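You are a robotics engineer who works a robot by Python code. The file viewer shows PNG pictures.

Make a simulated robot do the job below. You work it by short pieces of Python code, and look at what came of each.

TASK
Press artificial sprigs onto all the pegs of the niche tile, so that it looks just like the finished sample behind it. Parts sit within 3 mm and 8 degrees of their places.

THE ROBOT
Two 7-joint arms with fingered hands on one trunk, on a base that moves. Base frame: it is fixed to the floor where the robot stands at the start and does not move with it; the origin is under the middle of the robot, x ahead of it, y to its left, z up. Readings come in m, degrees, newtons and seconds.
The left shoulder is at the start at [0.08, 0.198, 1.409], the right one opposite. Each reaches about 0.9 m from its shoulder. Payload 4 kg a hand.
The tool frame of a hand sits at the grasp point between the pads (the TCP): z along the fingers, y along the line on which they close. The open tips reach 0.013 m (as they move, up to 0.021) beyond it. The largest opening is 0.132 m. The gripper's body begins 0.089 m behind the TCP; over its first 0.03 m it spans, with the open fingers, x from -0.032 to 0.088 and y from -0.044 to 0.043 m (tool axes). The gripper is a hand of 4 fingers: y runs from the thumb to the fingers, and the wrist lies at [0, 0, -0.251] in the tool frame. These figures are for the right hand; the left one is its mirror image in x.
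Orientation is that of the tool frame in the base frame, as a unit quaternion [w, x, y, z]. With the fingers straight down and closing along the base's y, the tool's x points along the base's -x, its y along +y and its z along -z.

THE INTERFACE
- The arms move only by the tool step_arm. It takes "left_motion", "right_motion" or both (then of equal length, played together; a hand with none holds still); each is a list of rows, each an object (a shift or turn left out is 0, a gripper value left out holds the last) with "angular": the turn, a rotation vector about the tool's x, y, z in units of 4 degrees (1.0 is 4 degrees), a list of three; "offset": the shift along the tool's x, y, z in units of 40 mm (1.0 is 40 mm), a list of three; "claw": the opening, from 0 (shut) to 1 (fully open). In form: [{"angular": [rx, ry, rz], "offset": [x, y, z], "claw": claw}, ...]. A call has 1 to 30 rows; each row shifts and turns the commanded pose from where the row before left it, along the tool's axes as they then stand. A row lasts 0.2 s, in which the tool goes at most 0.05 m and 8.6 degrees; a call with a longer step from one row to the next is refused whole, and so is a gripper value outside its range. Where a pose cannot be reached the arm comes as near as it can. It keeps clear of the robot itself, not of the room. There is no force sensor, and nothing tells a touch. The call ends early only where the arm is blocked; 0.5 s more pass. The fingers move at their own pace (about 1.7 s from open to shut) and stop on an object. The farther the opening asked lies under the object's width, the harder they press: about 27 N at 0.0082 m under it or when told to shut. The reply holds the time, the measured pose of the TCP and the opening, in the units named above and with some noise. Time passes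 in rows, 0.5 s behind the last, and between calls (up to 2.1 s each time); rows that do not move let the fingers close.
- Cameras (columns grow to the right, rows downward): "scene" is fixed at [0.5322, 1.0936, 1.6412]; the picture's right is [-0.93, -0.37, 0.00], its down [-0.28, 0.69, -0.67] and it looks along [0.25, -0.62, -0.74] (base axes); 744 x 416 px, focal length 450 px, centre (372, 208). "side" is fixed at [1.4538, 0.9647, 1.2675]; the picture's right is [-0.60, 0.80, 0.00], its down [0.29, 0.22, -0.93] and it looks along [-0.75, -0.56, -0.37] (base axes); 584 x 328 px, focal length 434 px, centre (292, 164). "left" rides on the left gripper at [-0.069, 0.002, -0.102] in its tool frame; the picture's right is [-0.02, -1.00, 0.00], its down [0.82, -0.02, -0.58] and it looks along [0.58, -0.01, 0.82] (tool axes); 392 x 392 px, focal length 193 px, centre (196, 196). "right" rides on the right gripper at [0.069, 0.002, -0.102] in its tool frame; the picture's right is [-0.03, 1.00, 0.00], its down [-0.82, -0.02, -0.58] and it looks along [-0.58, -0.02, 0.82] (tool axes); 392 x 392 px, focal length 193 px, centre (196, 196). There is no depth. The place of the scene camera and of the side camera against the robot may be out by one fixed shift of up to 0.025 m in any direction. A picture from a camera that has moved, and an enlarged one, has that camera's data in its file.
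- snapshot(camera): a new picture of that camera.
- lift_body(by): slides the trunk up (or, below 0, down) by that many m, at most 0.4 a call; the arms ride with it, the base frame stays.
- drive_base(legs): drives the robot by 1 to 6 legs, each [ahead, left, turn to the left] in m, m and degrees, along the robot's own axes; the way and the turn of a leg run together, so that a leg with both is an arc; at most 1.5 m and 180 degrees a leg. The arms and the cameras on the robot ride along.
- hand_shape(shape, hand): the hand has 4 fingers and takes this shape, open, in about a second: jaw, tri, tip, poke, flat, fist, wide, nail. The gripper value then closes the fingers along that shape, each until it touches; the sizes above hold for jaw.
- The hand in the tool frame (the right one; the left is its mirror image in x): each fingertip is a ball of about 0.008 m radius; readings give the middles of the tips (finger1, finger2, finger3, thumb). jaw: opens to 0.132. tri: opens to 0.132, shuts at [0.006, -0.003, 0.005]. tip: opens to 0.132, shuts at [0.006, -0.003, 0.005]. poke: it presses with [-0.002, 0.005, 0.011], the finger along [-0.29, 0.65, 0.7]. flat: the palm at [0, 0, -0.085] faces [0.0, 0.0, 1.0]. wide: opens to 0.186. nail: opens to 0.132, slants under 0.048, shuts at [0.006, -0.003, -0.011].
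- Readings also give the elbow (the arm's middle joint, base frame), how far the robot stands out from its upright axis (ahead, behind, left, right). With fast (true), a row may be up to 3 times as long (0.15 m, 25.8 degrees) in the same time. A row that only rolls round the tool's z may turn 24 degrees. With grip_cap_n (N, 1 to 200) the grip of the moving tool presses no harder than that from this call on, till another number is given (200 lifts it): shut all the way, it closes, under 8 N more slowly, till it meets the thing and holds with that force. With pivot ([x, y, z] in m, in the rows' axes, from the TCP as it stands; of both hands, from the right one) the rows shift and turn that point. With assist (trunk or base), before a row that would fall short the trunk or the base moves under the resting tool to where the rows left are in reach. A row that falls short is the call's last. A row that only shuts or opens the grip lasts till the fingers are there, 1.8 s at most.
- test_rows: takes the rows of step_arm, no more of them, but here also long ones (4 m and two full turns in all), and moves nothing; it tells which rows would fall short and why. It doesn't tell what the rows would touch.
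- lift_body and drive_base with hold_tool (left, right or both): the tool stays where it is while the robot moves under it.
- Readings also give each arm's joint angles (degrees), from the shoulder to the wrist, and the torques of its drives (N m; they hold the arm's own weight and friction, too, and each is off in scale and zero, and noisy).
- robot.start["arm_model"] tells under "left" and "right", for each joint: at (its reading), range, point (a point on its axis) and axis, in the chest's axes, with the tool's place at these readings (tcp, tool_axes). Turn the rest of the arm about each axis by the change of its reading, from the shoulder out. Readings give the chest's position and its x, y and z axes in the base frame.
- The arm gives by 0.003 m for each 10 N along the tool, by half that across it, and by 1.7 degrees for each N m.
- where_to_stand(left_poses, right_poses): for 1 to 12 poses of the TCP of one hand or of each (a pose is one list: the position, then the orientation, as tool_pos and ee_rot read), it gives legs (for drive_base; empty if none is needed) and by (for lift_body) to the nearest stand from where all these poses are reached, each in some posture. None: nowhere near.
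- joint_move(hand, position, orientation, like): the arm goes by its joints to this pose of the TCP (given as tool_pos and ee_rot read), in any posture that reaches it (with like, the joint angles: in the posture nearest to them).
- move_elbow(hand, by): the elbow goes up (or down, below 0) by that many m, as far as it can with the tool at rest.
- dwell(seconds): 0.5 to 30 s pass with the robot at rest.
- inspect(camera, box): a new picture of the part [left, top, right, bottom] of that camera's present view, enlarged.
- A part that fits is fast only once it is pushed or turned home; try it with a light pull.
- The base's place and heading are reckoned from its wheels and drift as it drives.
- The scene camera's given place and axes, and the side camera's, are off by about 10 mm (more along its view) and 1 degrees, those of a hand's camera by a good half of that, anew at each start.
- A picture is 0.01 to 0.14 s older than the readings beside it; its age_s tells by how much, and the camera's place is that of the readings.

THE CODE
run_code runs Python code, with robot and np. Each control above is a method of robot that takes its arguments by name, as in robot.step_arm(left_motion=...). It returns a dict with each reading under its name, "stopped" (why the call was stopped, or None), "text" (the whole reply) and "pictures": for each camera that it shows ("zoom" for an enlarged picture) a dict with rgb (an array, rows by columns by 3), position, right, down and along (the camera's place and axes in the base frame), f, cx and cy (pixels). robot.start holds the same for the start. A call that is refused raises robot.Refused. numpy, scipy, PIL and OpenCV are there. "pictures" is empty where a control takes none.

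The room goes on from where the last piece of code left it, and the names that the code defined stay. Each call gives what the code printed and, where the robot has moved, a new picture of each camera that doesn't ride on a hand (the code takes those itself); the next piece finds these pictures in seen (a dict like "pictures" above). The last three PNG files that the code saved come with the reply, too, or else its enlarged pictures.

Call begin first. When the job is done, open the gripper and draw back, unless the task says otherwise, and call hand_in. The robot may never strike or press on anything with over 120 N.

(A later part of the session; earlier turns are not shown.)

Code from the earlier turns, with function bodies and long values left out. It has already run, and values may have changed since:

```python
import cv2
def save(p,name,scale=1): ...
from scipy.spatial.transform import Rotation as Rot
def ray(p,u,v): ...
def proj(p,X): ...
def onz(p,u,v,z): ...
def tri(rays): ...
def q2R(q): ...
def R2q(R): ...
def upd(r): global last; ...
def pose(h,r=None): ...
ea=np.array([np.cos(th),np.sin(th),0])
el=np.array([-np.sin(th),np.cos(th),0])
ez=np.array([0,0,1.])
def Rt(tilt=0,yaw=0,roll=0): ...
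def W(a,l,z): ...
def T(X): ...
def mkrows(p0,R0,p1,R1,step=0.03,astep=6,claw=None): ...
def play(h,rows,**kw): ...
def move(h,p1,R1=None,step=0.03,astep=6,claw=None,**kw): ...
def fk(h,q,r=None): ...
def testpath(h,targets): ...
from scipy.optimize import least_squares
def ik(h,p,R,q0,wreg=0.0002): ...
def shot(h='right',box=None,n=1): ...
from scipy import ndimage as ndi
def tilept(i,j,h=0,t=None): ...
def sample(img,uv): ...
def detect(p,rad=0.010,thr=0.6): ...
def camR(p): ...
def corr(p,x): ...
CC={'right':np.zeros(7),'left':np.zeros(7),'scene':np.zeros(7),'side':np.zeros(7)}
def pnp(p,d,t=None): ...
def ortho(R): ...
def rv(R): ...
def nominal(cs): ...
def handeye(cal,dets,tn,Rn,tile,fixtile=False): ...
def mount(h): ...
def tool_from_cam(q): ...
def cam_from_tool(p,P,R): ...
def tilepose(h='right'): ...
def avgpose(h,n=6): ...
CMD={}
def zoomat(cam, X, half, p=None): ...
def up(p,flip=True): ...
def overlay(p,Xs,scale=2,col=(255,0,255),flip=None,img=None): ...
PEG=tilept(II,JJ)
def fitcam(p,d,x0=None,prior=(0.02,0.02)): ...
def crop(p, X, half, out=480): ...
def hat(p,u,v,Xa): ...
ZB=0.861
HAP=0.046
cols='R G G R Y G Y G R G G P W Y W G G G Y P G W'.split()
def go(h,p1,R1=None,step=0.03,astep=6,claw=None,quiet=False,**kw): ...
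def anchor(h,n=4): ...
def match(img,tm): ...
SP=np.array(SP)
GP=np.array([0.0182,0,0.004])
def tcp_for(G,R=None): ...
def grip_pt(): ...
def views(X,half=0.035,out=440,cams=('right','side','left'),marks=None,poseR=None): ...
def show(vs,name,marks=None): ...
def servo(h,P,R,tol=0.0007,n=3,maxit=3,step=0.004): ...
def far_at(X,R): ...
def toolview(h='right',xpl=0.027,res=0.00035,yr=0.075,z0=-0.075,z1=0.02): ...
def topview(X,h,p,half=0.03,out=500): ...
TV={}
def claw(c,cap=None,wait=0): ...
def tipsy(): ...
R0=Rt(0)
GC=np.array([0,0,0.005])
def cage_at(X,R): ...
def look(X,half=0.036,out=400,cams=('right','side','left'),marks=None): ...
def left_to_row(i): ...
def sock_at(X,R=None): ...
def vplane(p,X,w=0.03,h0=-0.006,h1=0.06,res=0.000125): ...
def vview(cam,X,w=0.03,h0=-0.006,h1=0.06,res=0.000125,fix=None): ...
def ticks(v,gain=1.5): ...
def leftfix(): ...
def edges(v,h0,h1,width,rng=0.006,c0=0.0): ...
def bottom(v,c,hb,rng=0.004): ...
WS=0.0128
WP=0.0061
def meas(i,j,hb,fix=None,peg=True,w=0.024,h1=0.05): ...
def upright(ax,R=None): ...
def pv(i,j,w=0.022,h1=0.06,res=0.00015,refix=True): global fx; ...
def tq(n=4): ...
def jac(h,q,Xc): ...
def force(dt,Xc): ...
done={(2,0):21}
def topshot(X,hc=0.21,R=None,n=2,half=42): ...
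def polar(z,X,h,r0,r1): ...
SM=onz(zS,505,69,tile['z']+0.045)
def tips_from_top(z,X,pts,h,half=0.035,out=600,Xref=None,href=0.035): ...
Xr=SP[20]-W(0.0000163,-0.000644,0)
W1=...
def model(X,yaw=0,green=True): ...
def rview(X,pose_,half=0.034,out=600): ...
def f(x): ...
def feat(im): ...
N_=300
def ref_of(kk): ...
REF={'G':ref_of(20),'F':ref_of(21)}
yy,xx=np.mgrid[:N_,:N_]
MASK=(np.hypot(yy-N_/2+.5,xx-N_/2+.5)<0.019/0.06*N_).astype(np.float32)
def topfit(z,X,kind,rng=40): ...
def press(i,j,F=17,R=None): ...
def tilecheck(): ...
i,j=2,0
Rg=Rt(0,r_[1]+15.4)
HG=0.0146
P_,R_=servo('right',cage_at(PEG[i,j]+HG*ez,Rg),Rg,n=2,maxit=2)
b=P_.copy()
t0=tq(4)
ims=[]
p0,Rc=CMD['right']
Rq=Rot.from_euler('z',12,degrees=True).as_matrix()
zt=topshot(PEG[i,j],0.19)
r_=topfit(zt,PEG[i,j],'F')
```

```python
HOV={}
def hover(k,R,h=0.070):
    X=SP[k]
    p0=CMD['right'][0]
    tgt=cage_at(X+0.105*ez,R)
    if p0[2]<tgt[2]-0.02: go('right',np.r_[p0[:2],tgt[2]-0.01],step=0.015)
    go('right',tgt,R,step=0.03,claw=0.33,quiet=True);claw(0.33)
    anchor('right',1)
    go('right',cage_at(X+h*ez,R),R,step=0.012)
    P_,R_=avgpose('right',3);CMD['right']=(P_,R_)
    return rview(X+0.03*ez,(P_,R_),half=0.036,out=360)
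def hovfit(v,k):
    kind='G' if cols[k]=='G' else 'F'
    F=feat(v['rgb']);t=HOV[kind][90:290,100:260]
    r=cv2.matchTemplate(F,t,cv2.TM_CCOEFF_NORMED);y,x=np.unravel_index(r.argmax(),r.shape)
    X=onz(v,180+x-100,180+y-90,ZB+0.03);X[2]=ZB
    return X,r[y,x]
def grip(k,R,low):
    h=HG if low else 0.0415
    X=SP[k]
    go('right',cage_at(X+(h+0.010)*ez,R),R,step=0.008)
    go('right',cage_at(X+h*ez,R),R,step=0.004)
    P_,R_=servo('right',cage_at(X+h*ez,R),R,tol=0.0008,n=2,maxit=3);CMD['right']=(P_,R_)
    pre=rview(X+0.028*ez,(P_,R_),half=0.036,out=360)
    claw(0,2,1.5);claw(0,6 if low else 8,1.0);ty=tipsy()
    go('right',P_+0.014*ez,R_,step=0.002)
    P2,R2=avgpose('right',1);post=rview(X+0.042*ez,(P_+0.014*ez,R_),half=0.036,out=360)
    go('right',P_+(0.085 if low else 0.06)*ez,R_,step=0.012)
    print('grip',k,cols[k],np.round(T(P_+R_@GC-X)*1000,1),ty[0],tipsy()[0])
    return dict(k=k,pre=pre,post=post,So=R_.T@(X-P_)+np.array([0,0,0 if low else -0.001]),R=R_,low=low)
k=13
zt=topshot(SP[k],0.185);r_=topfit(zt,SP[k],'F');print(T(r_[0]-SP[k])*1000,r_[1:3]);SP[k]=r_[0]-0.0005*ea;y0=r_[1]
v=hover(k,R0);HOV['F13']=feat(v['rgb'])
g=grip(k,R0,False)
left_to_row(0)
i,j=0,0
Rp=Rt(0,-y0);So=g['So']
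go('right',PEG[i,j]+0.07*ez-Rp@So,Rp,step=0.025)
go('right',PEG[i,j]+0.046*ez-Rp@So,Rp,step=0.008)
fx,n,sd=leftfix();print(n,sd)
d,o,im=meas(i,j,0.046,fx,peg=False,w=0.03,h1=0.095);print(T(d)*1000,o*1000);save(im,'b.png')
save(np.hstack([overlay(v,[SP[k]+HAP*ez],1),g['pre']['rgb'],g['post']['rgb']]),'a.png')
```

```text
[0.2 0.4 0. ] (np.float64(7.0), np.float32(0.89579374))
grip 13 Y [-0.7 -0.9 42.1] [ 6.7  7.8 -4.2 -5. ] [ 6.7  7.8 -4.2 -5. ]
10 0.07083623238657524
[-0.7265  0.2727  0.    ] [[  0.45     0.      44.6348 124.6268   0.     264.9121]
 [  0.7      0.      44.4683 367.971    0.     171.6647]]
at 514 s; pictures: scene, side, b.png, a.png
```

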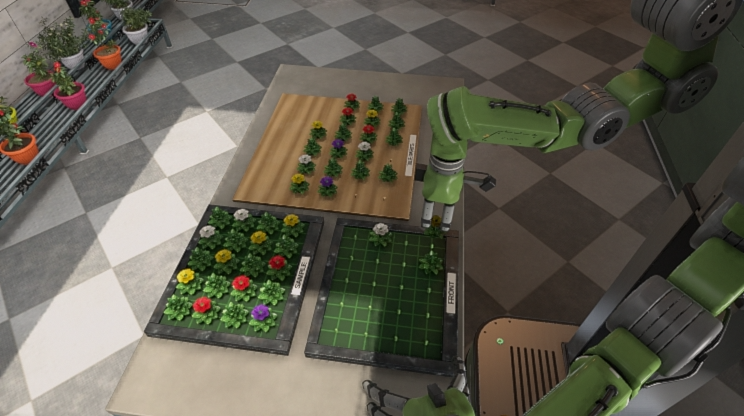

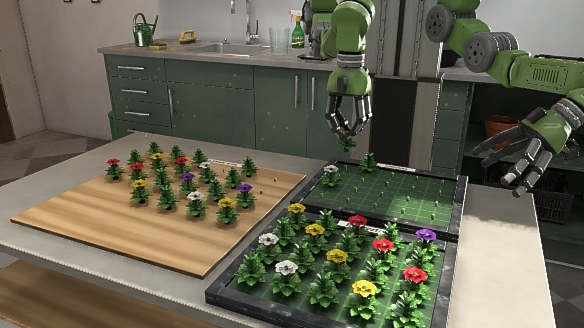

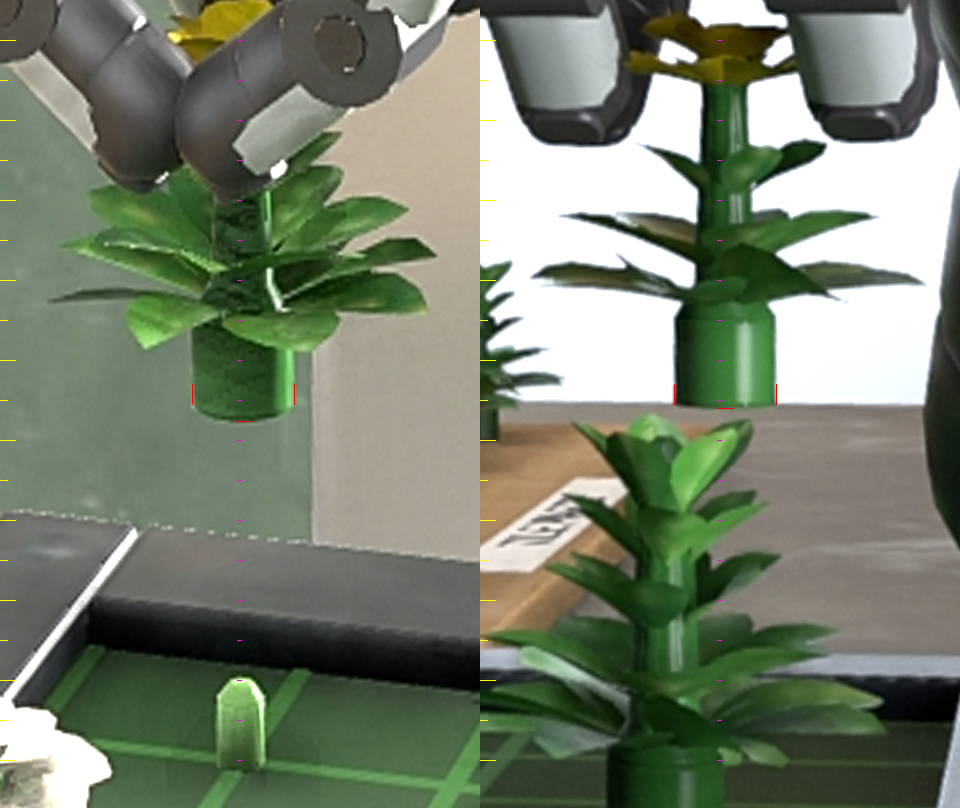

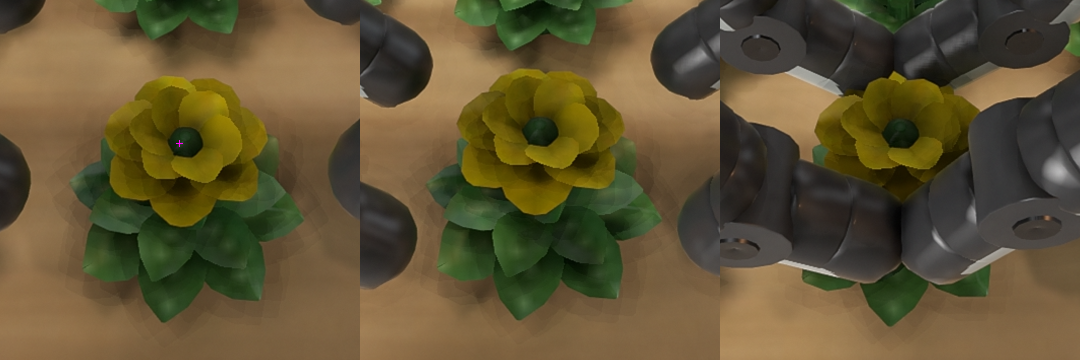

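```python
AZ1=np.degrees(np.arctan2(T(W1)[:,1],T(W1)[:,0]))
def intool(v,pose_):
    P_,R_=pose_;q=dict(v);q['position']=R_.T@(v['position']-P_)
    for n in('right','down','along'):q[n]=R_.T@v[n]
    return q
def leafyaw(vt,So,ax,dbg=None):
    # vt: picture with its camera in the tool frame; ax: sprig's up axis in the tool frame; returns yaw against a hand at yaw 0
    e1=np.array([-1.,0,0]);e1-=ax*(e1@ax);e1/=np.linalg.norm(e1);e2=np.cross(ax,e1)
    tt=np.arange(90,270,0.5);rr=np.arange(0.018,0.031,0.0001);Tt,Rr=np.meshgrid(np.radians(tt),rr)
    X=So+0.0155*ax+(Rr*np.cos(Tt))[...,None]*e1+(Rr*np.sin(Tt))[...,None]*e2
    I=sample(vt['rgb'],proj(vt,X)).astype(float)
    m=(I[...,1]>I[...,0]*1.12)&(I[...,1]>I[...,2]*1.25)
    rm=np.array([rr[np.nonzero(c)[0].max()] if c.any() else 0.018 for c in m.T]);rs=ndi.gaussian_filter1d(rm,1.5)
    pk=[n for n in range(12,len(tt)-12) if rs[n]==rs[n-12:n+13].max() and 0.023<rs[n]<0.0285 and rs[n]-max(rs[n-12],rs[n+12])>0.0004]
    res=[]
    for n in pk:
        dd=(tt[n]-AZ1+180)%360-180;res.append((tt[n],round(rm[n]*1000,1),round(dd[np.argmin(abs(dd))],1)))
    return res
def rotfit(pre,post,Cpre,Cpost,up_,r=0.011,rng=24):
    # both pictures in the tool frame; turn and shift of the top between them
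    n=150;g_=(np.arange(n)+.5-n/2)*0.0002;L,A=np.meshgrid(-g_,-g_);e1=np.array([-1.,0,0]);e1-=up_*(e1@up_);e1/=np.linalg.norm(e1);e2=np.cross(up_,e1)
    Fa,Fb=[feat(sample(v['rgb'],proj(v,C+A[...,None]*e1+L[...,None]*e2))) for v,C in((pre,Cpre),(post,Cpost))]
    m=int(r/0.0002);sl=slice(n//2-m,n//2+m);yy,xx=np.mgrid[:2*m,:2*m];M=(np.hypot(yy-m+.5,xx-m+.5)<m).astype(np.float32)
    def sc(a):
        t=cv2.warpAffine(Fa,cv2.getRotationMatrix2D((n/2-.5,n/2-.5),a,1),(n,n))[sl,sl]
        c=cv2.matchTemplate(Fb,t,cv2.TM_CCOEFF_NORMED,mask=M);c[~np.isfinite(c)]=0;y,x=np.unravel_index(c.argmax(),c.shape)
        return c[y,x],a,x-(n//2-m),y-(n//2-m)
    b=max(sc(a) for a in np.arange(-rng,rng+.1,1.))
    return Cpost-b[3]*0.0002*e1-b[2]*0.0002*e2,b[1],b[0]
P_,R_=avgpose('right',4);CMD['right']=(P_,R_)
hb=0.0446;So=R_.T@(PEG[i,j]+d+hb*ez-P_);ax=GC-So;ax/=np.linalg.norm(ax);print(So*1000,g['So']*1000,np.degrees(ax))
Pg=SP[k]-g['R']@(g['So']+np.array([0,0,0.001]))
pre_t=intool(g['pre'],(Pg,g['R']));post_t=intool(g['post'],(Pg+0.014*ez,g['R']))
print(leafyaw(post_t,So,ax),leafyaw(pre_t,g['R'].T@(SP[k]-Pg),g['R'].T@ez))
C,a_,sc_=rotfit(pre_t,post_t,g['R'].T@(SP[k]+0.045*ez-Pg),So+0.045*ax,ax,r=0.009);print(C*1000,a_,sc_)
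save(post_t,'a.png')
```

```text
[-1.3613  1.6067 45.4263] [-0.6807  0.912  46.0645] [  1.9268  -2.2741 -57.2182]
[(np.float64(130.0), np.float64(25.3), np.float64(14.3)), (np.float64(174.0), np.float64(25.5), np.float64(12.4)), (np.float64(220.0), np.float64(25.8), np.float64(14.5))] [(np.float64(121.5), np.float64(24.7), np.float64(5.8)), (np.float64(168.0), np.float64(24.2), np.float64(6.4)), (np.float64(216.0), np.float64(24.7), np.float64(10.5)), (np.float64(262.5), np.float64(25.8), np.float64(11.4))]
[0.7516 0.8207 0.4677] 5.0 0.76458997
at 516 s; pictures: scene, side, a.png
```

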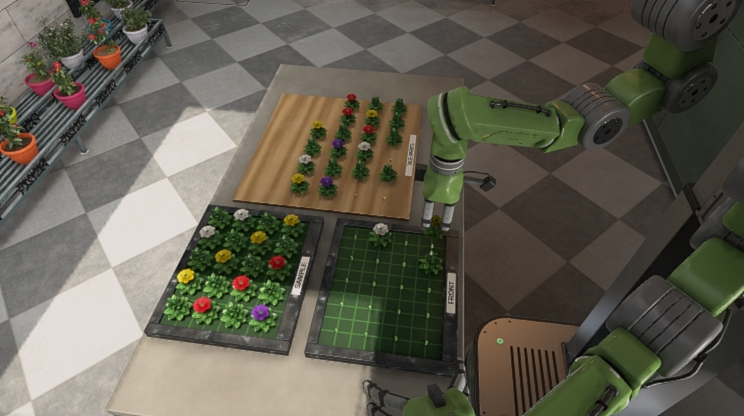

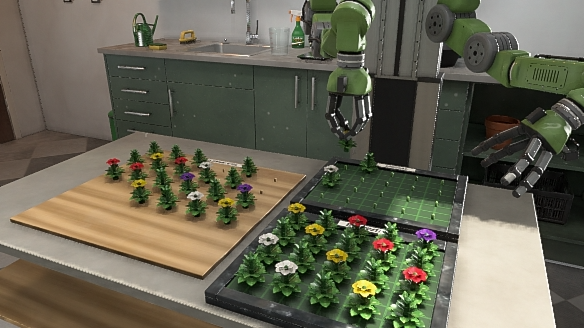

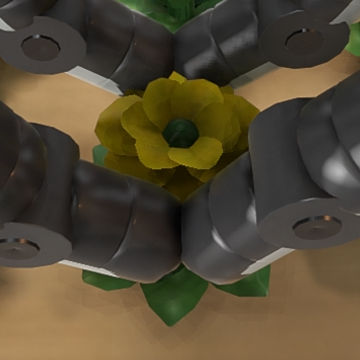

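```python
def meas2(i,j,hb,low,peg=True,w=0.024,res=0.000125):
    global fx
    f_,n,sd=leftfix()
    if n>=7 and sd<0.4: fx=f_
    else: print('no left fix',n,sd);fx=np.zeros(7)
    h1=hb+0.052;h0=-0.006
    vv=[vview('side',PEG[i,j],w=w,h1=h1),vview('left',PEG[i,j],fix=fx,w=w,h1=h1)];out=[];im=[]
    for n,v in enumerate(vv):
        c,sc=edges(v,hb+0.0005,hb+0.005,WS)
        pc,ps=edges(v,0.0005,min(0.0065,hb-0.005),WP,rng=0.002) if (peg or n==0) else (0,0)
        b,bs,off=bottom(v,c,hb,0.003)
        s0,s1,sw=((0.024,0.038,0.0066) if low else (0.017,0.026,0.0072)) if n==0 else ((0.024,0.038,0.0064) if low else (0.030,0.039,0.0060))
        st,ss=edges(v,hb+s0,hb+s1,sw,rng=0.003,c0=c)
        out.append((c,pc,b,(st-c)/((s0+s1)/2-0.003),sc,ps,bs,ss));I=ticks(v);r=v['res']
        px=lambda s,h:(int(round((s-v['s'][0])/r)),int(round((v['h'][0]-h)/r)))
        for sg in(-1,1):
            cv2.line(I,px(c+sg*WS/2,hb-0.003),px(c+sg*WS/2,hb+0.001),(255,0,0),2)
            cv2.line(I,px(pc+sg*WP/2,-0.004),px(pc+sg*WP/2,-0.0005),(255,0,0),2)
            cv2.line(I,px(st+sg*sw/2,hb+(s0+s1)/2-0.001),px(st+sg*sw/2,hb+(s0+s1)/2+0.001),(255,0,0),2)
        cv2.line(I,px(c-0.001,b-off),px(c+0.001,b-off),(255,0,0),2);im.append(I)
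    out=np.array(out);A=np.array([v['rt'][:2] for v in vv]);d=np.r_[np.linalg.solve(A,out[:,0]-out[:,1]),0]
    axw=np.r_[np.linalg.solve(A,out[:,3]),1];axw/=np.linalg.norm(axw)
    print('meas d',np.round(T(d)[:2]*1000,1),'bottom',np.round(out[:,2]*1000,1),'tilt',np.round(np.degrees(T(axw)[:2]),1),'peg',np.round(out[:,1]*1000,2),'scores',np.round(out[:,4:]*100).astype(int).tolist())
    return d,out,axw,np.hstack(im)
def addim(im,H=440): ims.append(cv2.resize(im,(int(im.shape[1]*H/im.shape[0]),H),interpolation=cv2.INTER_AREA))
def pv2(i,j):
    vv=[vview('side',PEG[i,j],w=0.018,h1=0.06,res=0.00015),vview('left',PEG[i,j],fix=fx,w=0.018,h1=0.06,res=0.00015)]
    addim(np.hstack([ticks(v) for v in vv]));return vv
ims=[]
Rp=Rt(0,-13)
go('right',PEG[i,j]+0.046*ez-Rp@So,Rp,step=0.003,astep=3)
d,o,axw,im=meas2(i,j,0.046,False,peg=False);addim(im)
P_,R_=avgpose('right',4);CMD['right']=(P_,R_)
So=R_.T@(PEG[i,j]+d+o[:,2].mean()*ez-P_);print(So*1000)
go('right',PEG[i,j]+0.016*ez-R_@So,R_,step=0.006)
P2,R2=servo('right',PEG[i,j]+0.014*ez-R_@So,R_,tol=0.0006,n=3,maxit=2);print(T(P2+R2@So-PEG[i,j])*1000);CMD['right']=(P2,R2)
d,o,axw,im=meas2(i,j,0.014,False,peg=False);addim(im)
save(np.hstack(ims),'a.png',1.3)
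```

```text
meas d [-0.2  0.4] bottom [46.1 46.3] tilt [ 0.4 -0.1] peg [0.05 0.  ] scores [[13, 29, 31, 9], [34, 0, 37, 45]]
[-0.9316  1.3565 45.5792]
[ 0.3277  0.4081 14.3271]
meas d [-0.2  0.2] bottom [14.4 14.2] tilt [-0.3  0.7] peg [0.05 0.  ] scores [[35, 32, 37, 9], [11, 0, 9, 35]]
at 526 s; pictures: scene, side, a.png
```

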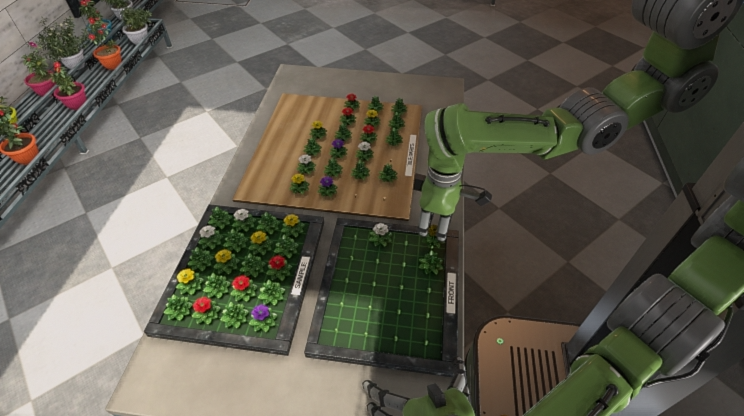

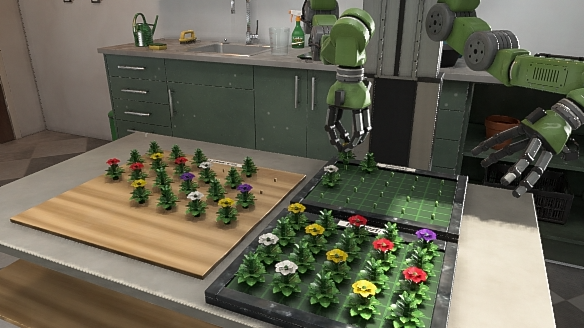

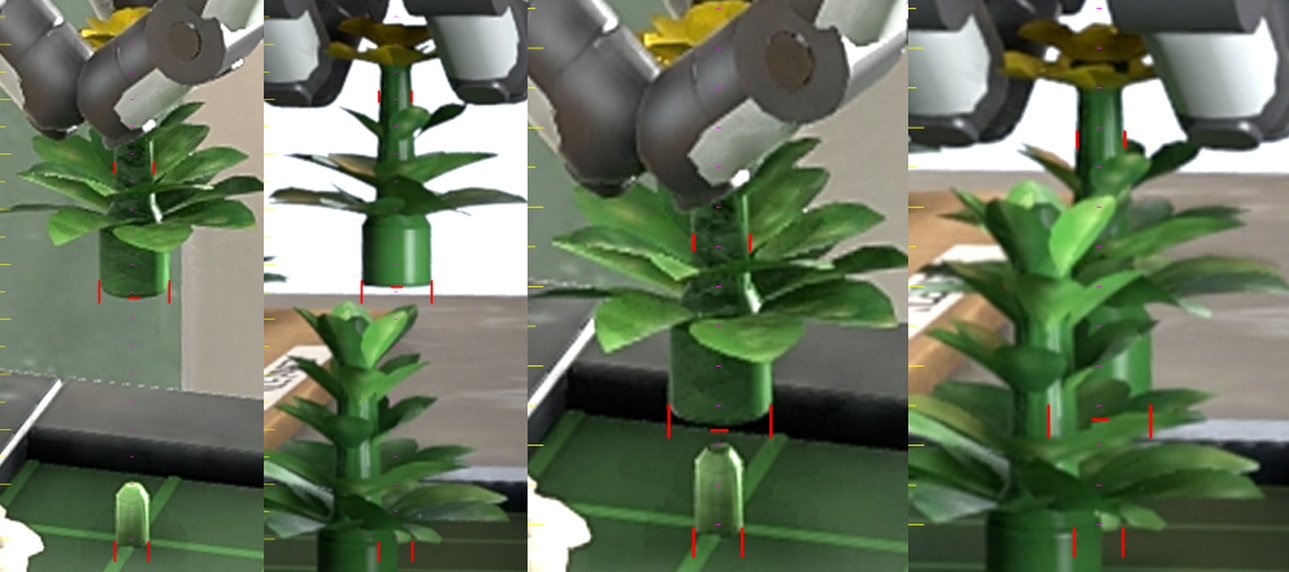

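```python
def insert(i,j,hb,d,low):
    base=CMD['right'][0]-d;R=CMD['right'][1]
    go('right',base-(hb-0.0125)*ez,R,step=0.001);t0=tq(2);log=[]
    for h in [0.006,0.002,-0.0012]:
        go('right',base-(hb-h)*ez,R,step=0.0015,quiet=True);f_=T(force(tq(2)-t0,PEG[i,j]));log.append(np.round(f_,1).tolist())
        if h>0 and f_[2]>4: print('resistance',log);pv2(i,j);return False
    print('insert',log,tipsy()[0])
    return True
def release(i,j,low,op=None):
    claw(op or (0.27 if low else 0.2),None,0.5)
    go('right',CMD['right'][0]+(0.06 if low else 0.035)*ez,step=0.008)
def checktop(i,j,kind):
    zt=topshot(PEG[i,j],0.19);r_=topfit(zt,PEG[i,j],kind);print('top',np.round(T(r_[0]-PEG[i,j])[:2]*1000,1),'yaw',r_[1],'score',round(float(r_[2]),2));addim(r_[3],440);return r_[1]
def press(i,j,F=16,R=None):
    R=R0 if R is None else R
    top=PEG[i,j]+0.048*ez
    go('right',tcp_for(PEG[i,j]+0.078*ez,R),R,step=0.02,claw=0,grip_cap_n=15);claw(0,15)
    go('right',tcp_for(PEG[i,j]+0.064*ez,R),R,step=0.005)
    P_,R_=servo('right',tcp_for(PEG[i,j]+0.064*ez,R),R,tol=0.001,n=2,maxit=2);CMD['right']=(P_,R_)
    b=P_.copy();t0=tq(3);log=[]
    for dz in [0.008,0.012,0.015,0.018,0.021,0.024,0.027]:
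        go('right',b-dz*ez,R_,step=0.0015,quiet=True);f_=T(force(tq(2)-t0,top));p_,r_=pose('right')
        log.append((round(float(T(p_+r_@GP-PEG[i,j])[2])*1000,1),round(float(f_[2]),1)))
        if f_[2]>F or log[-1][0]<47: break
    print('press',log,np.round(f_,1))
    go('right',b+0.02*ez,R_,step=0.005,quiet=True);anchor('right',1)
    return log
ims=[]
if insert(i,j,0.0143,d,False):
    release(i,j,False);y=checktop(i,j,'F')
    if abs(y)<3.6: press(i,j);done[(i,j)]=k
    pv2(i,j)
save(np.hstack(ims),'a.png')
```

```text
insert [[-0.2, 0.4, -0.4], [-0.1, 0.5, -0.3], [0.4, 0.3, -0.1]] [ 6.7  8.5 -4.2 -5. ]
top [ 0.2 -0. ] yaw 2.5 score 0.87
press [(57.0, 0.3), (56.9, 9.2), (56.9, 13.3), (56.6, 21.2)] [-1.  -3.5 21.2]
at 555 s; pictures: scene, side, a.png
```

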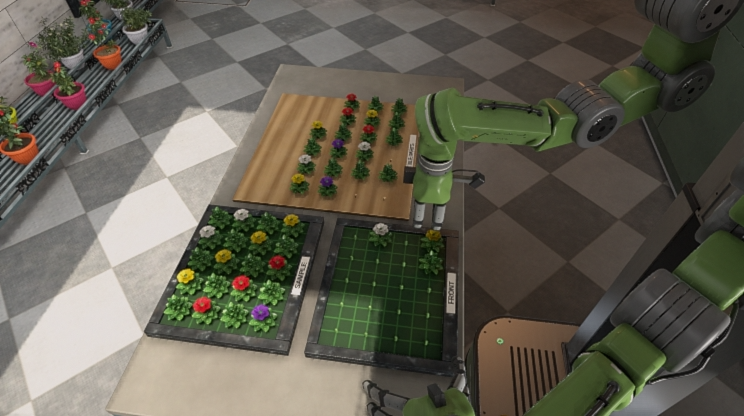

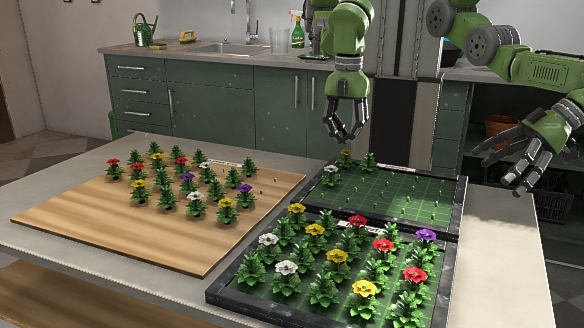

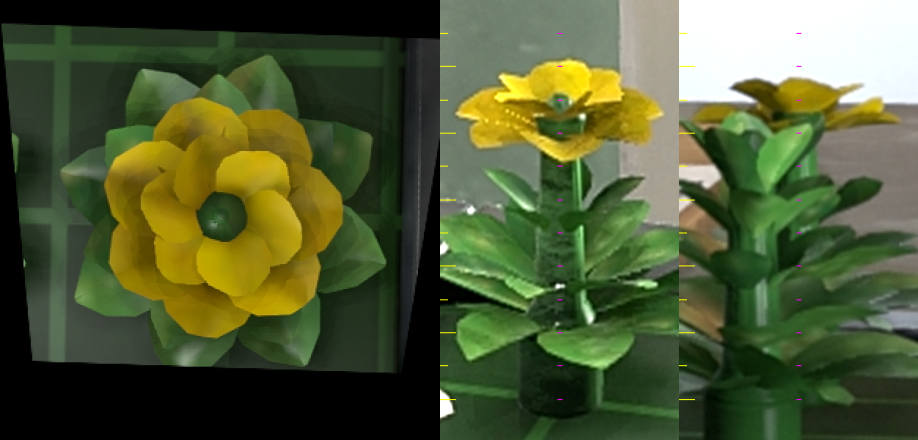

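```python
def fit_tips(v,X,obs):
    pr=proj(v,X+W1);idx=[int(np.argmin(np.linalg.norm(pr-o_,axis=1))) for o_ in obs]
    s=least_squares(lambda x:(proj(v,X+x[0]*ea+x[1]*el+Rot.from_euler('z',x[2],degrees=True).apply(W1[idx]))-np.array(obs)).ravel(),[0,0,0],x_scale=[.001,.001,1])
    return T(X)[:2]+s.x[:2],s.x[2],np.round(s.fun.std(),1)
for Xs,obs in [(SM+tilept(0,4)-tilept(0,0),[(112,326),(223,331),(318,262),(340,161),(52,250)]),(SM+tilept(3,4)-tilept(0,0),[(103,324),(212,330),(316,261),(349,160),(50,250)]),(SM,[(120,312),(230,316),(321,258),(337,172),(53,247)]),(SP[18],[(111,295),(227,303),(315,247),(331,170),(51,238)])]:
    v=crop(zoomat('scene',Xs+0.02*ez,35),Xs+0.02*ez,0.034,380);print(fit_tips(v,Xs,obs))
k=17;ims=[]
zt=topshot(SP[k],0.185);r_=topfit(zt,SP[k],'G');print(T(r_[0]-SP[k])*1000,r_[1:3]);SP[k]=r_[0]-0.0005*ea
v=hover(k,R0);HOV['G']=feat(v['rgb'])
g=grip(k,R0,True)
def inhand(g):
    Pg=SP[g['k']]-g['R']@(g['So']+np.array([0,0,0 if g['low'] else 0.001]))
    return intool(g['pre'],(Pg,g['R'])),intool(g['post'],(Pg+0.014*ez,g['R'])),Pg
pre_t,post_t,Pg=inhand(g);up_=g['R'].T@ez
C,a_,sc_=rotfit(pre_t,post_t,g['So']+0.045*up_,g['So']+0.045*up_,up_,r=0.012);print((C-g['So'])*1000,a_,sc_)
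print(leafyaw(post_t,g['So'],up_),leafyaw(pre_t,g['So'],up_))
save(np.hstack([overlay(v,[SP[k]+HAP*ez],1),g['pre']['rgb'],g['post']['rgb']]),'a.png')
```

```text
(array([1.0156, 0.5618]), np.float64(0.37459984501700605), np.float64(1.9))
(array([1.1799, 0.5587]), np.float64(1.1042988702819652), np.float64(1.9))
(array([1.0113, 0.3426]), np.float64(0.5513305888133063), np.float64(1.7))
(array([1.0277, 0.2111]), np.float64(0.015475525426416654), np.float64(2.4))
go err [ 1.1435  0.6378 -4.5035] 0.27689921316289046
[ 0.4 -0.8  0. ] (np.float64(0.0), np.float32(0.9192577))
grip 17 G [-0.3 -0.9 15.1] [ 19.6  18.3 -20.2 -20.9] [ 21.3  18.7 -20.2 -20.6]
[ -0.312   -2.3691 -45.0046] -1.0 0.54235274
[(np.float64(167.0), np.float64(25.1), np.float64(5.4)), (np.float64(211.0), np.float64(26.6), np.float64(5.5)), (np.float64(261.5), np.float64(27.3), np.float64(10.4))] [(np.float64(117.0), np.float64(26.7), np.float64(1.3)), (np.float64(162.5), np.float64(26.0), np.float64(0.9)), (np.float64(206.5), np.float64(26.3), np.float64(1.0))]
at 581 s; pictures: scene, side, a.png
```

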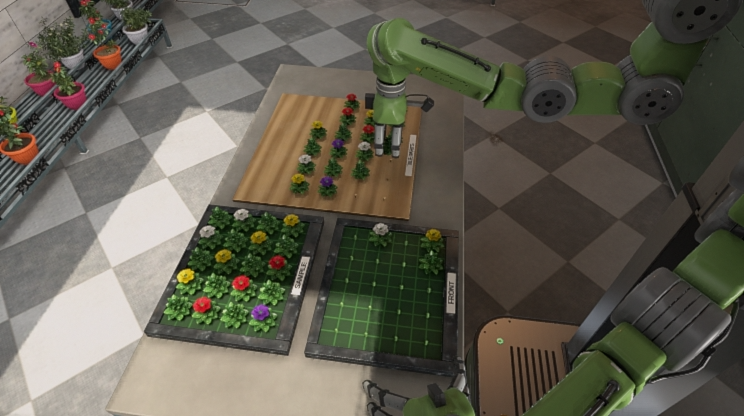

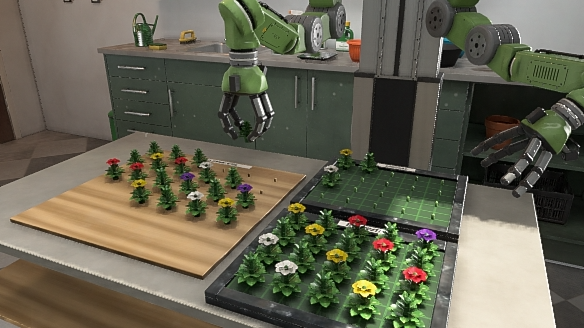

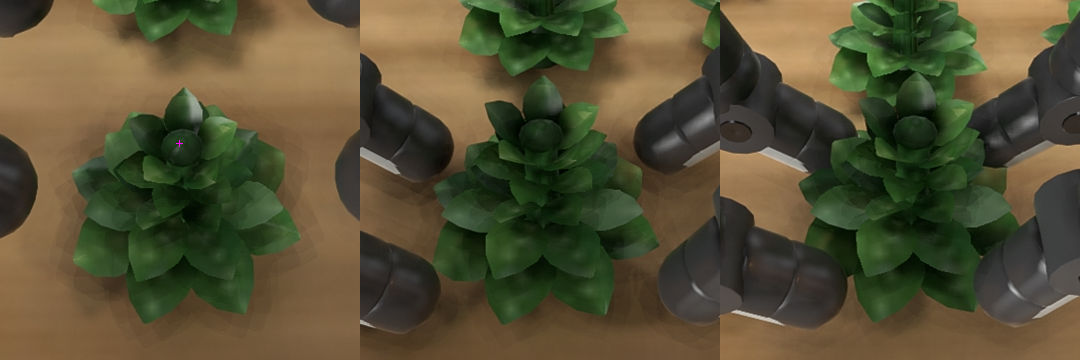

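```python
LROW=[0]
def align(g,i,j,hb1=0.020,peg=True,y0=0.0,rowmove=True):
    if rowmove and LROW[0]!=i: left_to_row(i);LROW[0]=i
    low=g['low'];So=g['So'];pre_t,post_t,Pg=inhand(g);up_=g['R'].T@ez
    C,a_,sc_=rotfit(pre_t,post_t,So+0.045*up_,So+0.045*up_,up_,r=0.012 if low else 0.009)
    Rp=Rot.from_euler('z',-(a_+y0),degrees=True).as_matrix()@g['R']
    go('right',PEG[i,j]+0.072*ez-Rp@So,Rp,step=0.025,quiet=True);anchor('right',1)
    go('right',PEG[i,j]+hb1*ez-Rp@So,Rp,step=0.008)
    d,o,axw,im=meas2(i,j,hb1,low,peg=peg);addim(im)
    P_,R_=avgpose('right',3);CMD['right']=(P_,R_)
    bb=o[:,2];hb=bb.mean() if abs(bb[0]-bb[1])<0.001 else bb[np.argmin(abs(bb-hb1))]
    So2=R_.T@(PEG[i,j]+d+hb*ez-P_);ax=R_.T@axw
    ly=leafyaw(post_t,So2,ax)
    print('So',np.round(So2*1000,1),'was',np.round(So*1000,1),'rotfit',a_,round(float(sc_),2),'leaf',[(float(x[0]),float(x[2])) for x in ly])
    g['So2']=So2;g['ax']=ax;g['a']=a_+y0;g['ly']=ly
    return g
def fine(g,i,j,yaw=None,tilt=True,peg=True):
    P_,R_=CMD['right'];So=g['So2'];Rp=R_
    if tilt and np.degrees(np.arccos((R_@g['ax'])[2]))>1.0: Rp=upright(-g['ax'],R_)
    if yaw: Rp=Rot.from_euler('z',yaw,degrees=True).as_matrix()@Rp
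    go('right',PEG[i,j]+0.0145*ez-Rp@So,Rp,step=0.003,astep=2)
    for it in range(3):
        d,o,axw,im=meas2(i,j,0.0145,g['low'],peg=peg)
        if np.linalg.norm(d)<0.0007 or np.linalg.norm(d)>0.003 or it==2: break
        go('right',CMD['right'][0]-d,step=0.002)
    addim(im);bb=o[:,2];hb=bb.mean() if abs(bb[0]-bb[1])<0.001 else bb[np.argmin(abs(bb-0.0145))]
    return hb,d
ims=[];i,j=1,0
align(g,i,j)
save(np.hstack(ims),'a.png',1.5)
```

```text
meas d [ 1.  -1.5] bottom [22.2 19.5] tilt [ 6.1 -0.2] peg [ 0.1  -0.25] scores [[5, 11, 27, 8], [28, 14, 26, 4]]
So [ 0.1  0.1 20.3] was [-0.4  0.9 20.1] rotfit -1.0 0.54 leaf [(166.0, 4.4), (166.5, 4.9), (206.5, 1.0), (258.5, 7.4)]
at 589 s; pictures: scene, side, a.png
```

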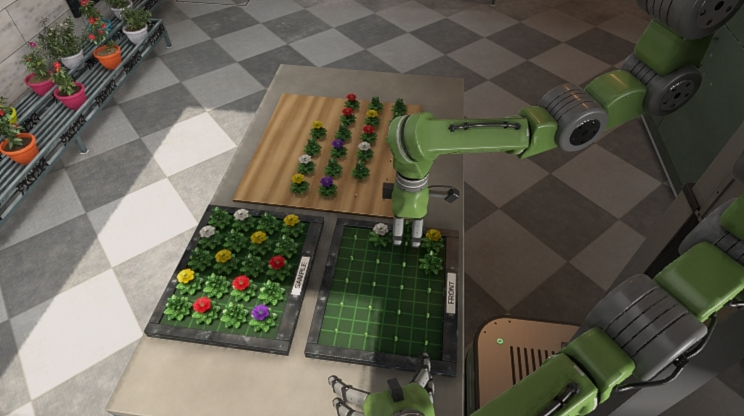

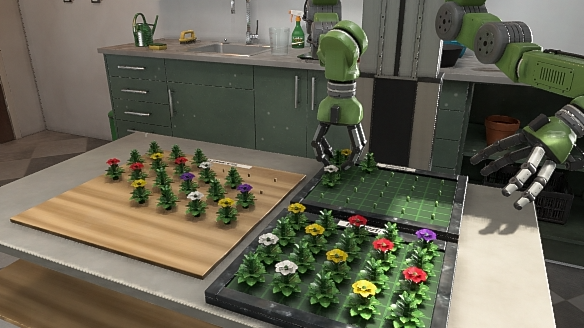

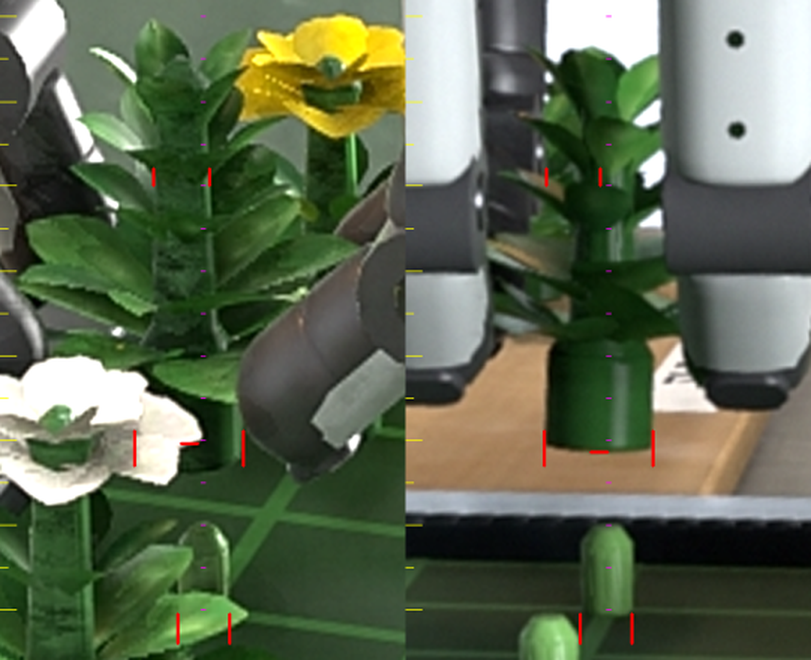

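```python
def fixax(g):
    if g['low']:
        pre_t,post_t,Pg=inhand(g);up_=g['R'].T@ez
        C,a_,sc_=rotfit(pre_t,post_t,g['So']+0.045*up_,g['So']+0.045*up_,up_,r=0.012)
        ax=C-g['So2'];g['ax']=ax/np.linalg.norm(ax)
    print('tilt in world',np.round(np.degrees(T(CMD['right'][1]@g['ax'])[:2]),1))
def finish(g,i,j,hb,d,op=None,top=True):
    if np.linalg.norm(d)>0.0015: print('not aligned');return
    if insert(i,j,hb,d,g['low']):
        release(i,j,g['low'],op);y=checktop(i,j,'G' if g['low'] else 'F') if top else 0
        if abs(y)<3.6: press(i,j);done[(i,j)]=g['k']
        pv2(i,j)
fixax(g);ims=[]
hb,d=fine(g,i,j)
save(np.hstack(ims),'a.png',1.5)
```

```text
tilt in world [ 1.3 -1.6]
meas d [-0.9 -1.6] bottom [14.3 11.8] tilt [0.3 5.2] peg [ 0.05 -0.55] scores [[8, 12, 17, 11], [32, 13, 42, 4]]
meas d [-0.1  3.7] bottom [13.1 11.8] tilt [ 0.9 -2.5] peg [ 0.05 -0.25] scores [[8, 11, 23, 10], [32, 12, 41, 4]]
at 590 s; pictures: scene, side, a.png
```

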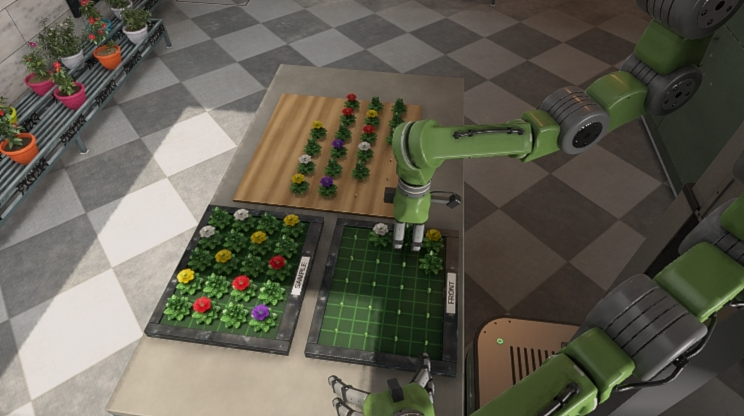

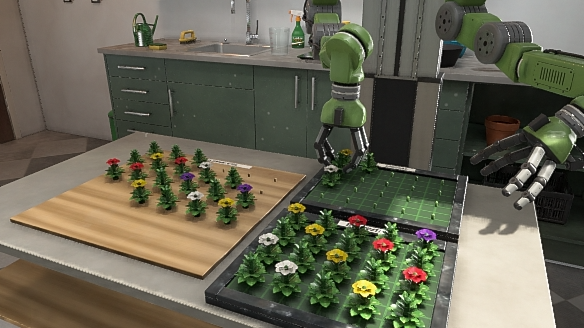

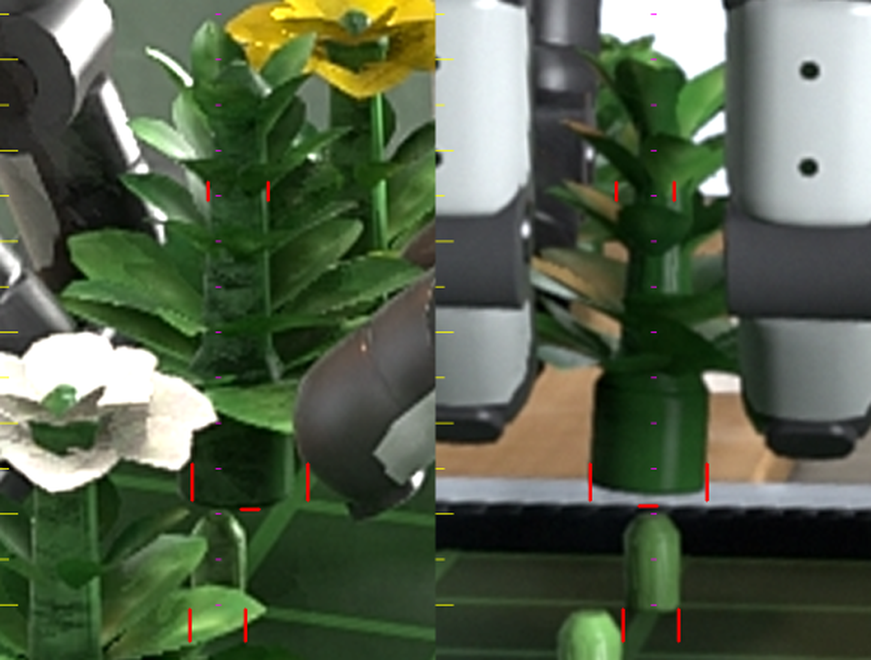

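```python
def dfrom(i,j,ss,sl):
    rts=[]
    for c in('side','left'):
        dd=PEG[i,j]-corr(shot(c),CC[c])['position'];dd[2]=0;dd/=np.linalg.norm(dd);rts.append(np.cross(dd,ez)[:2])
    return np.r_[np.linalg.solve(np.array(rts),[ss,sl]),0]
go('right',CMD['right'][0]-dfrom(i,j,0.00215,-0.0003),step=0.002)
ims=[];d,o,axw,im=meas2(i,j,0.0133,True);addim(im)
save(np.hstack(ims),'a.png',1.5)
```

```text
meas d [-0.7  3.3] bottom [13.7 11.8] tilt [ 1.  -6.1] peg [ 0.15 -0.25] scores [[9, 11, 26, 9], [31, 10, 40, 4]]
at 591 s; pictures: scene, side, a.png
```

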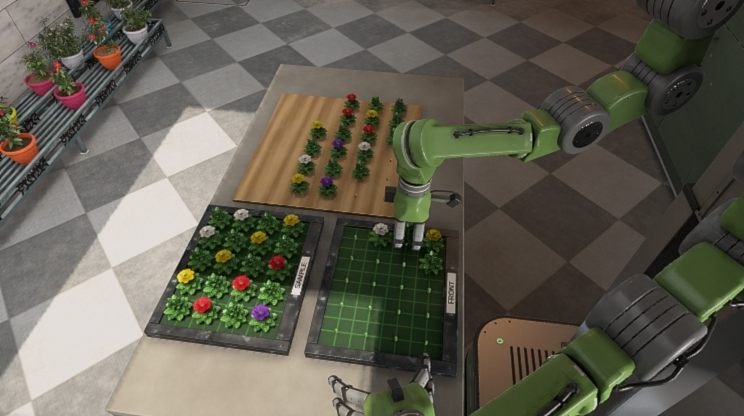

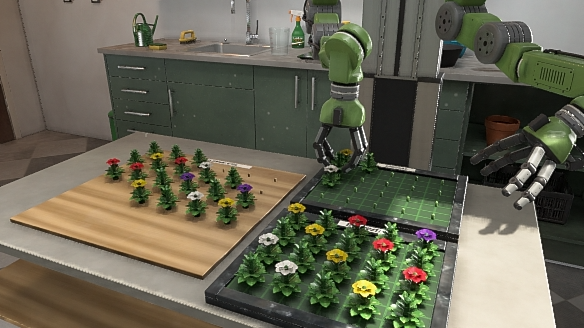

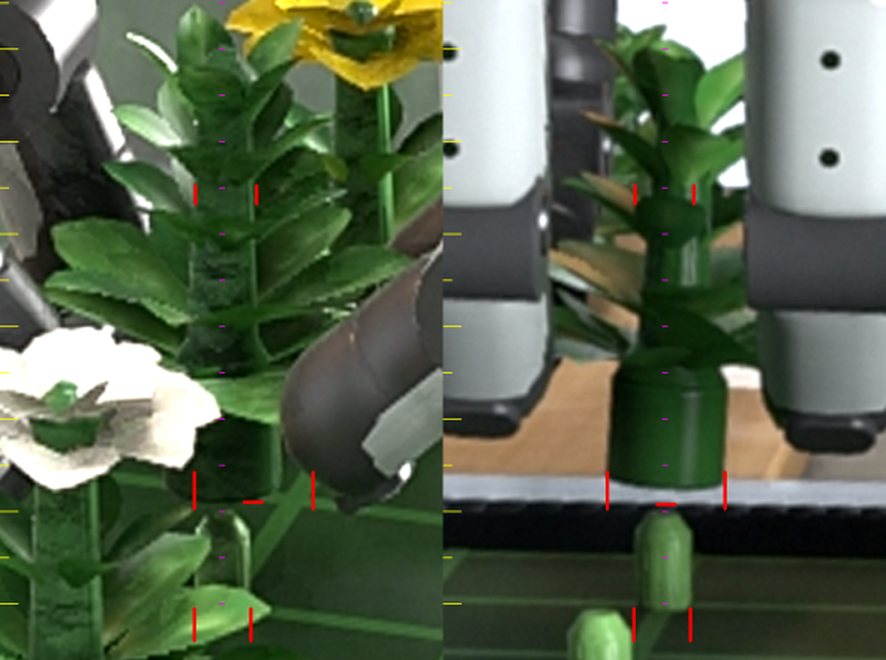

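```python
ims=[]
finish(g,i,j,0.0135,dfrom(i,j,0.0001,0.0004))
save(np.hstack(ims),'a.png')
```

```text
insert [[-0.0, 0.5, -0.8], [-0.0, 0.6, -0.5], [-0.5, 0.8, 0.8]] [ 21.3  18.7 -18.9 -20.6]
top [0.2 0.2] yaw 5.5 score 0.81
at 605 s; pictures: scene, side, a.png
```

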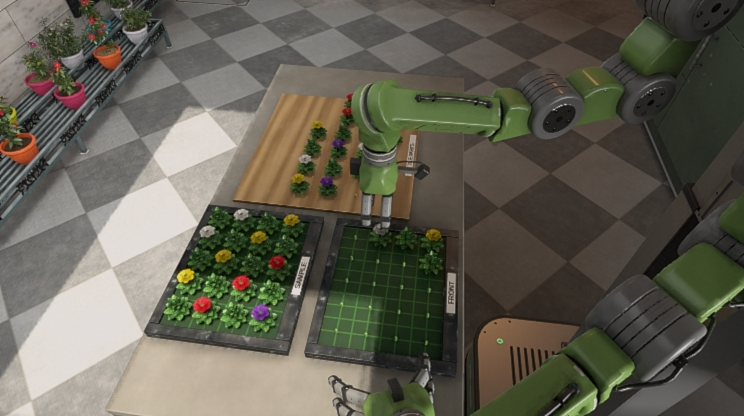

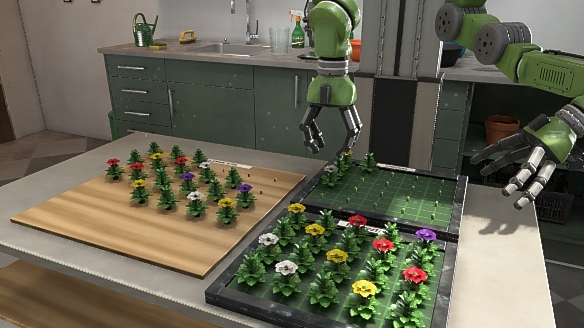

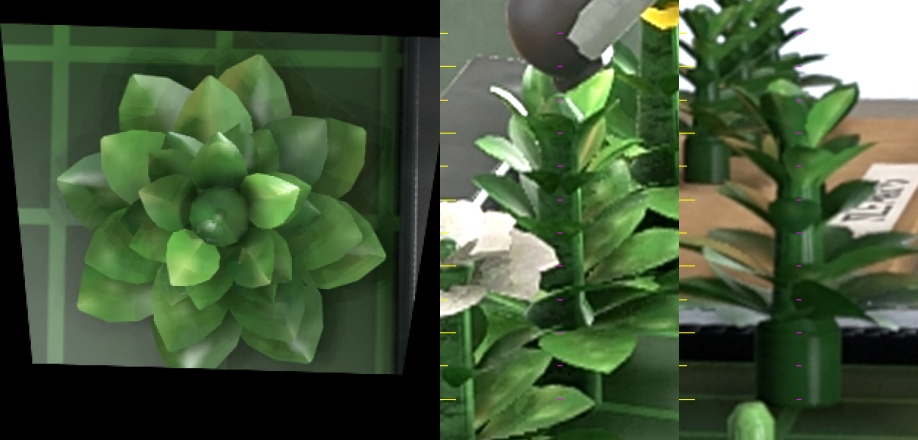

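```python
def twist(i,j,y,low,det=4.0,op=None):
    Rg=Rt(0,np.clip(y-det,-6,6) if low else y/2);h=HG if low else 0.0415;op=op or (0.27 if low else 0.22)
    go('right',cage_at(PEG[i,j]+0.075*ez,Rg),Rg,step=0.02,claw=op);claw(op)
    servo('right',cage_at(PEG[i,j]+0.065*ez,Rg),Rg,n=2,maxit=1,step=0.006);anchor('right',2)
    go('right',cage_at(PEG[i,j]+(h+0.012)*ez,Rg),Rg,step=0.008)
    go('right',cage_at(PEG[i,j]+h*ez,Rg),Rg,step=0.004)
    P_,R_=servo('right',cage_at(PEG[i,j]+h*ez,Rg),Rg,n=2,maxit=2);CMD['right']=(P_,R_)
    t0=tq(2);claw(0,2,1.5);claw(0,6,0.5);pv2(i,j)
    go('right',P_+0.003*ez,R_,step=0.001,quiet=True);f_=T(force(tq(2)-t0,PEG[i,j]));print('lift force',np.round(f_,1),tipsy()[0])
    if f_[2]<-3:
        go('right',P_+0.0065*ez,R_,step=0.001,quiet=True);f_=T(force(tq(2)-t0,PEG[i,j]));print('lift force',np.round(f_,1))
    Rq=Rot.from_euler('z',-y,degrees=True).as_matrix()@R_
    go('right',CMD['right'][0],Rq,astep=2,quiet=True);pv2(i,j)
    go('right',P_-0.001*ez,Rq,step=0.0015,quiet=True)
    release(i,j,low,op)
    return checktop(i,j,'G' if low else 'F')
ims=[]
y=twist(i,j,5.5,True)
if abs(y)<3.6: press(i,j);done[(i,j)]=g['k']
save(np.hstack(ims),'a.png')
```

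```text
lift force [0.1 0.4 0.6] [ 19.8  19.7 -22.1 -19.6]
top [0.2 0.2] yaw 4.0 score 0.83
at 631 s; pictures: scene, side, a.png
```

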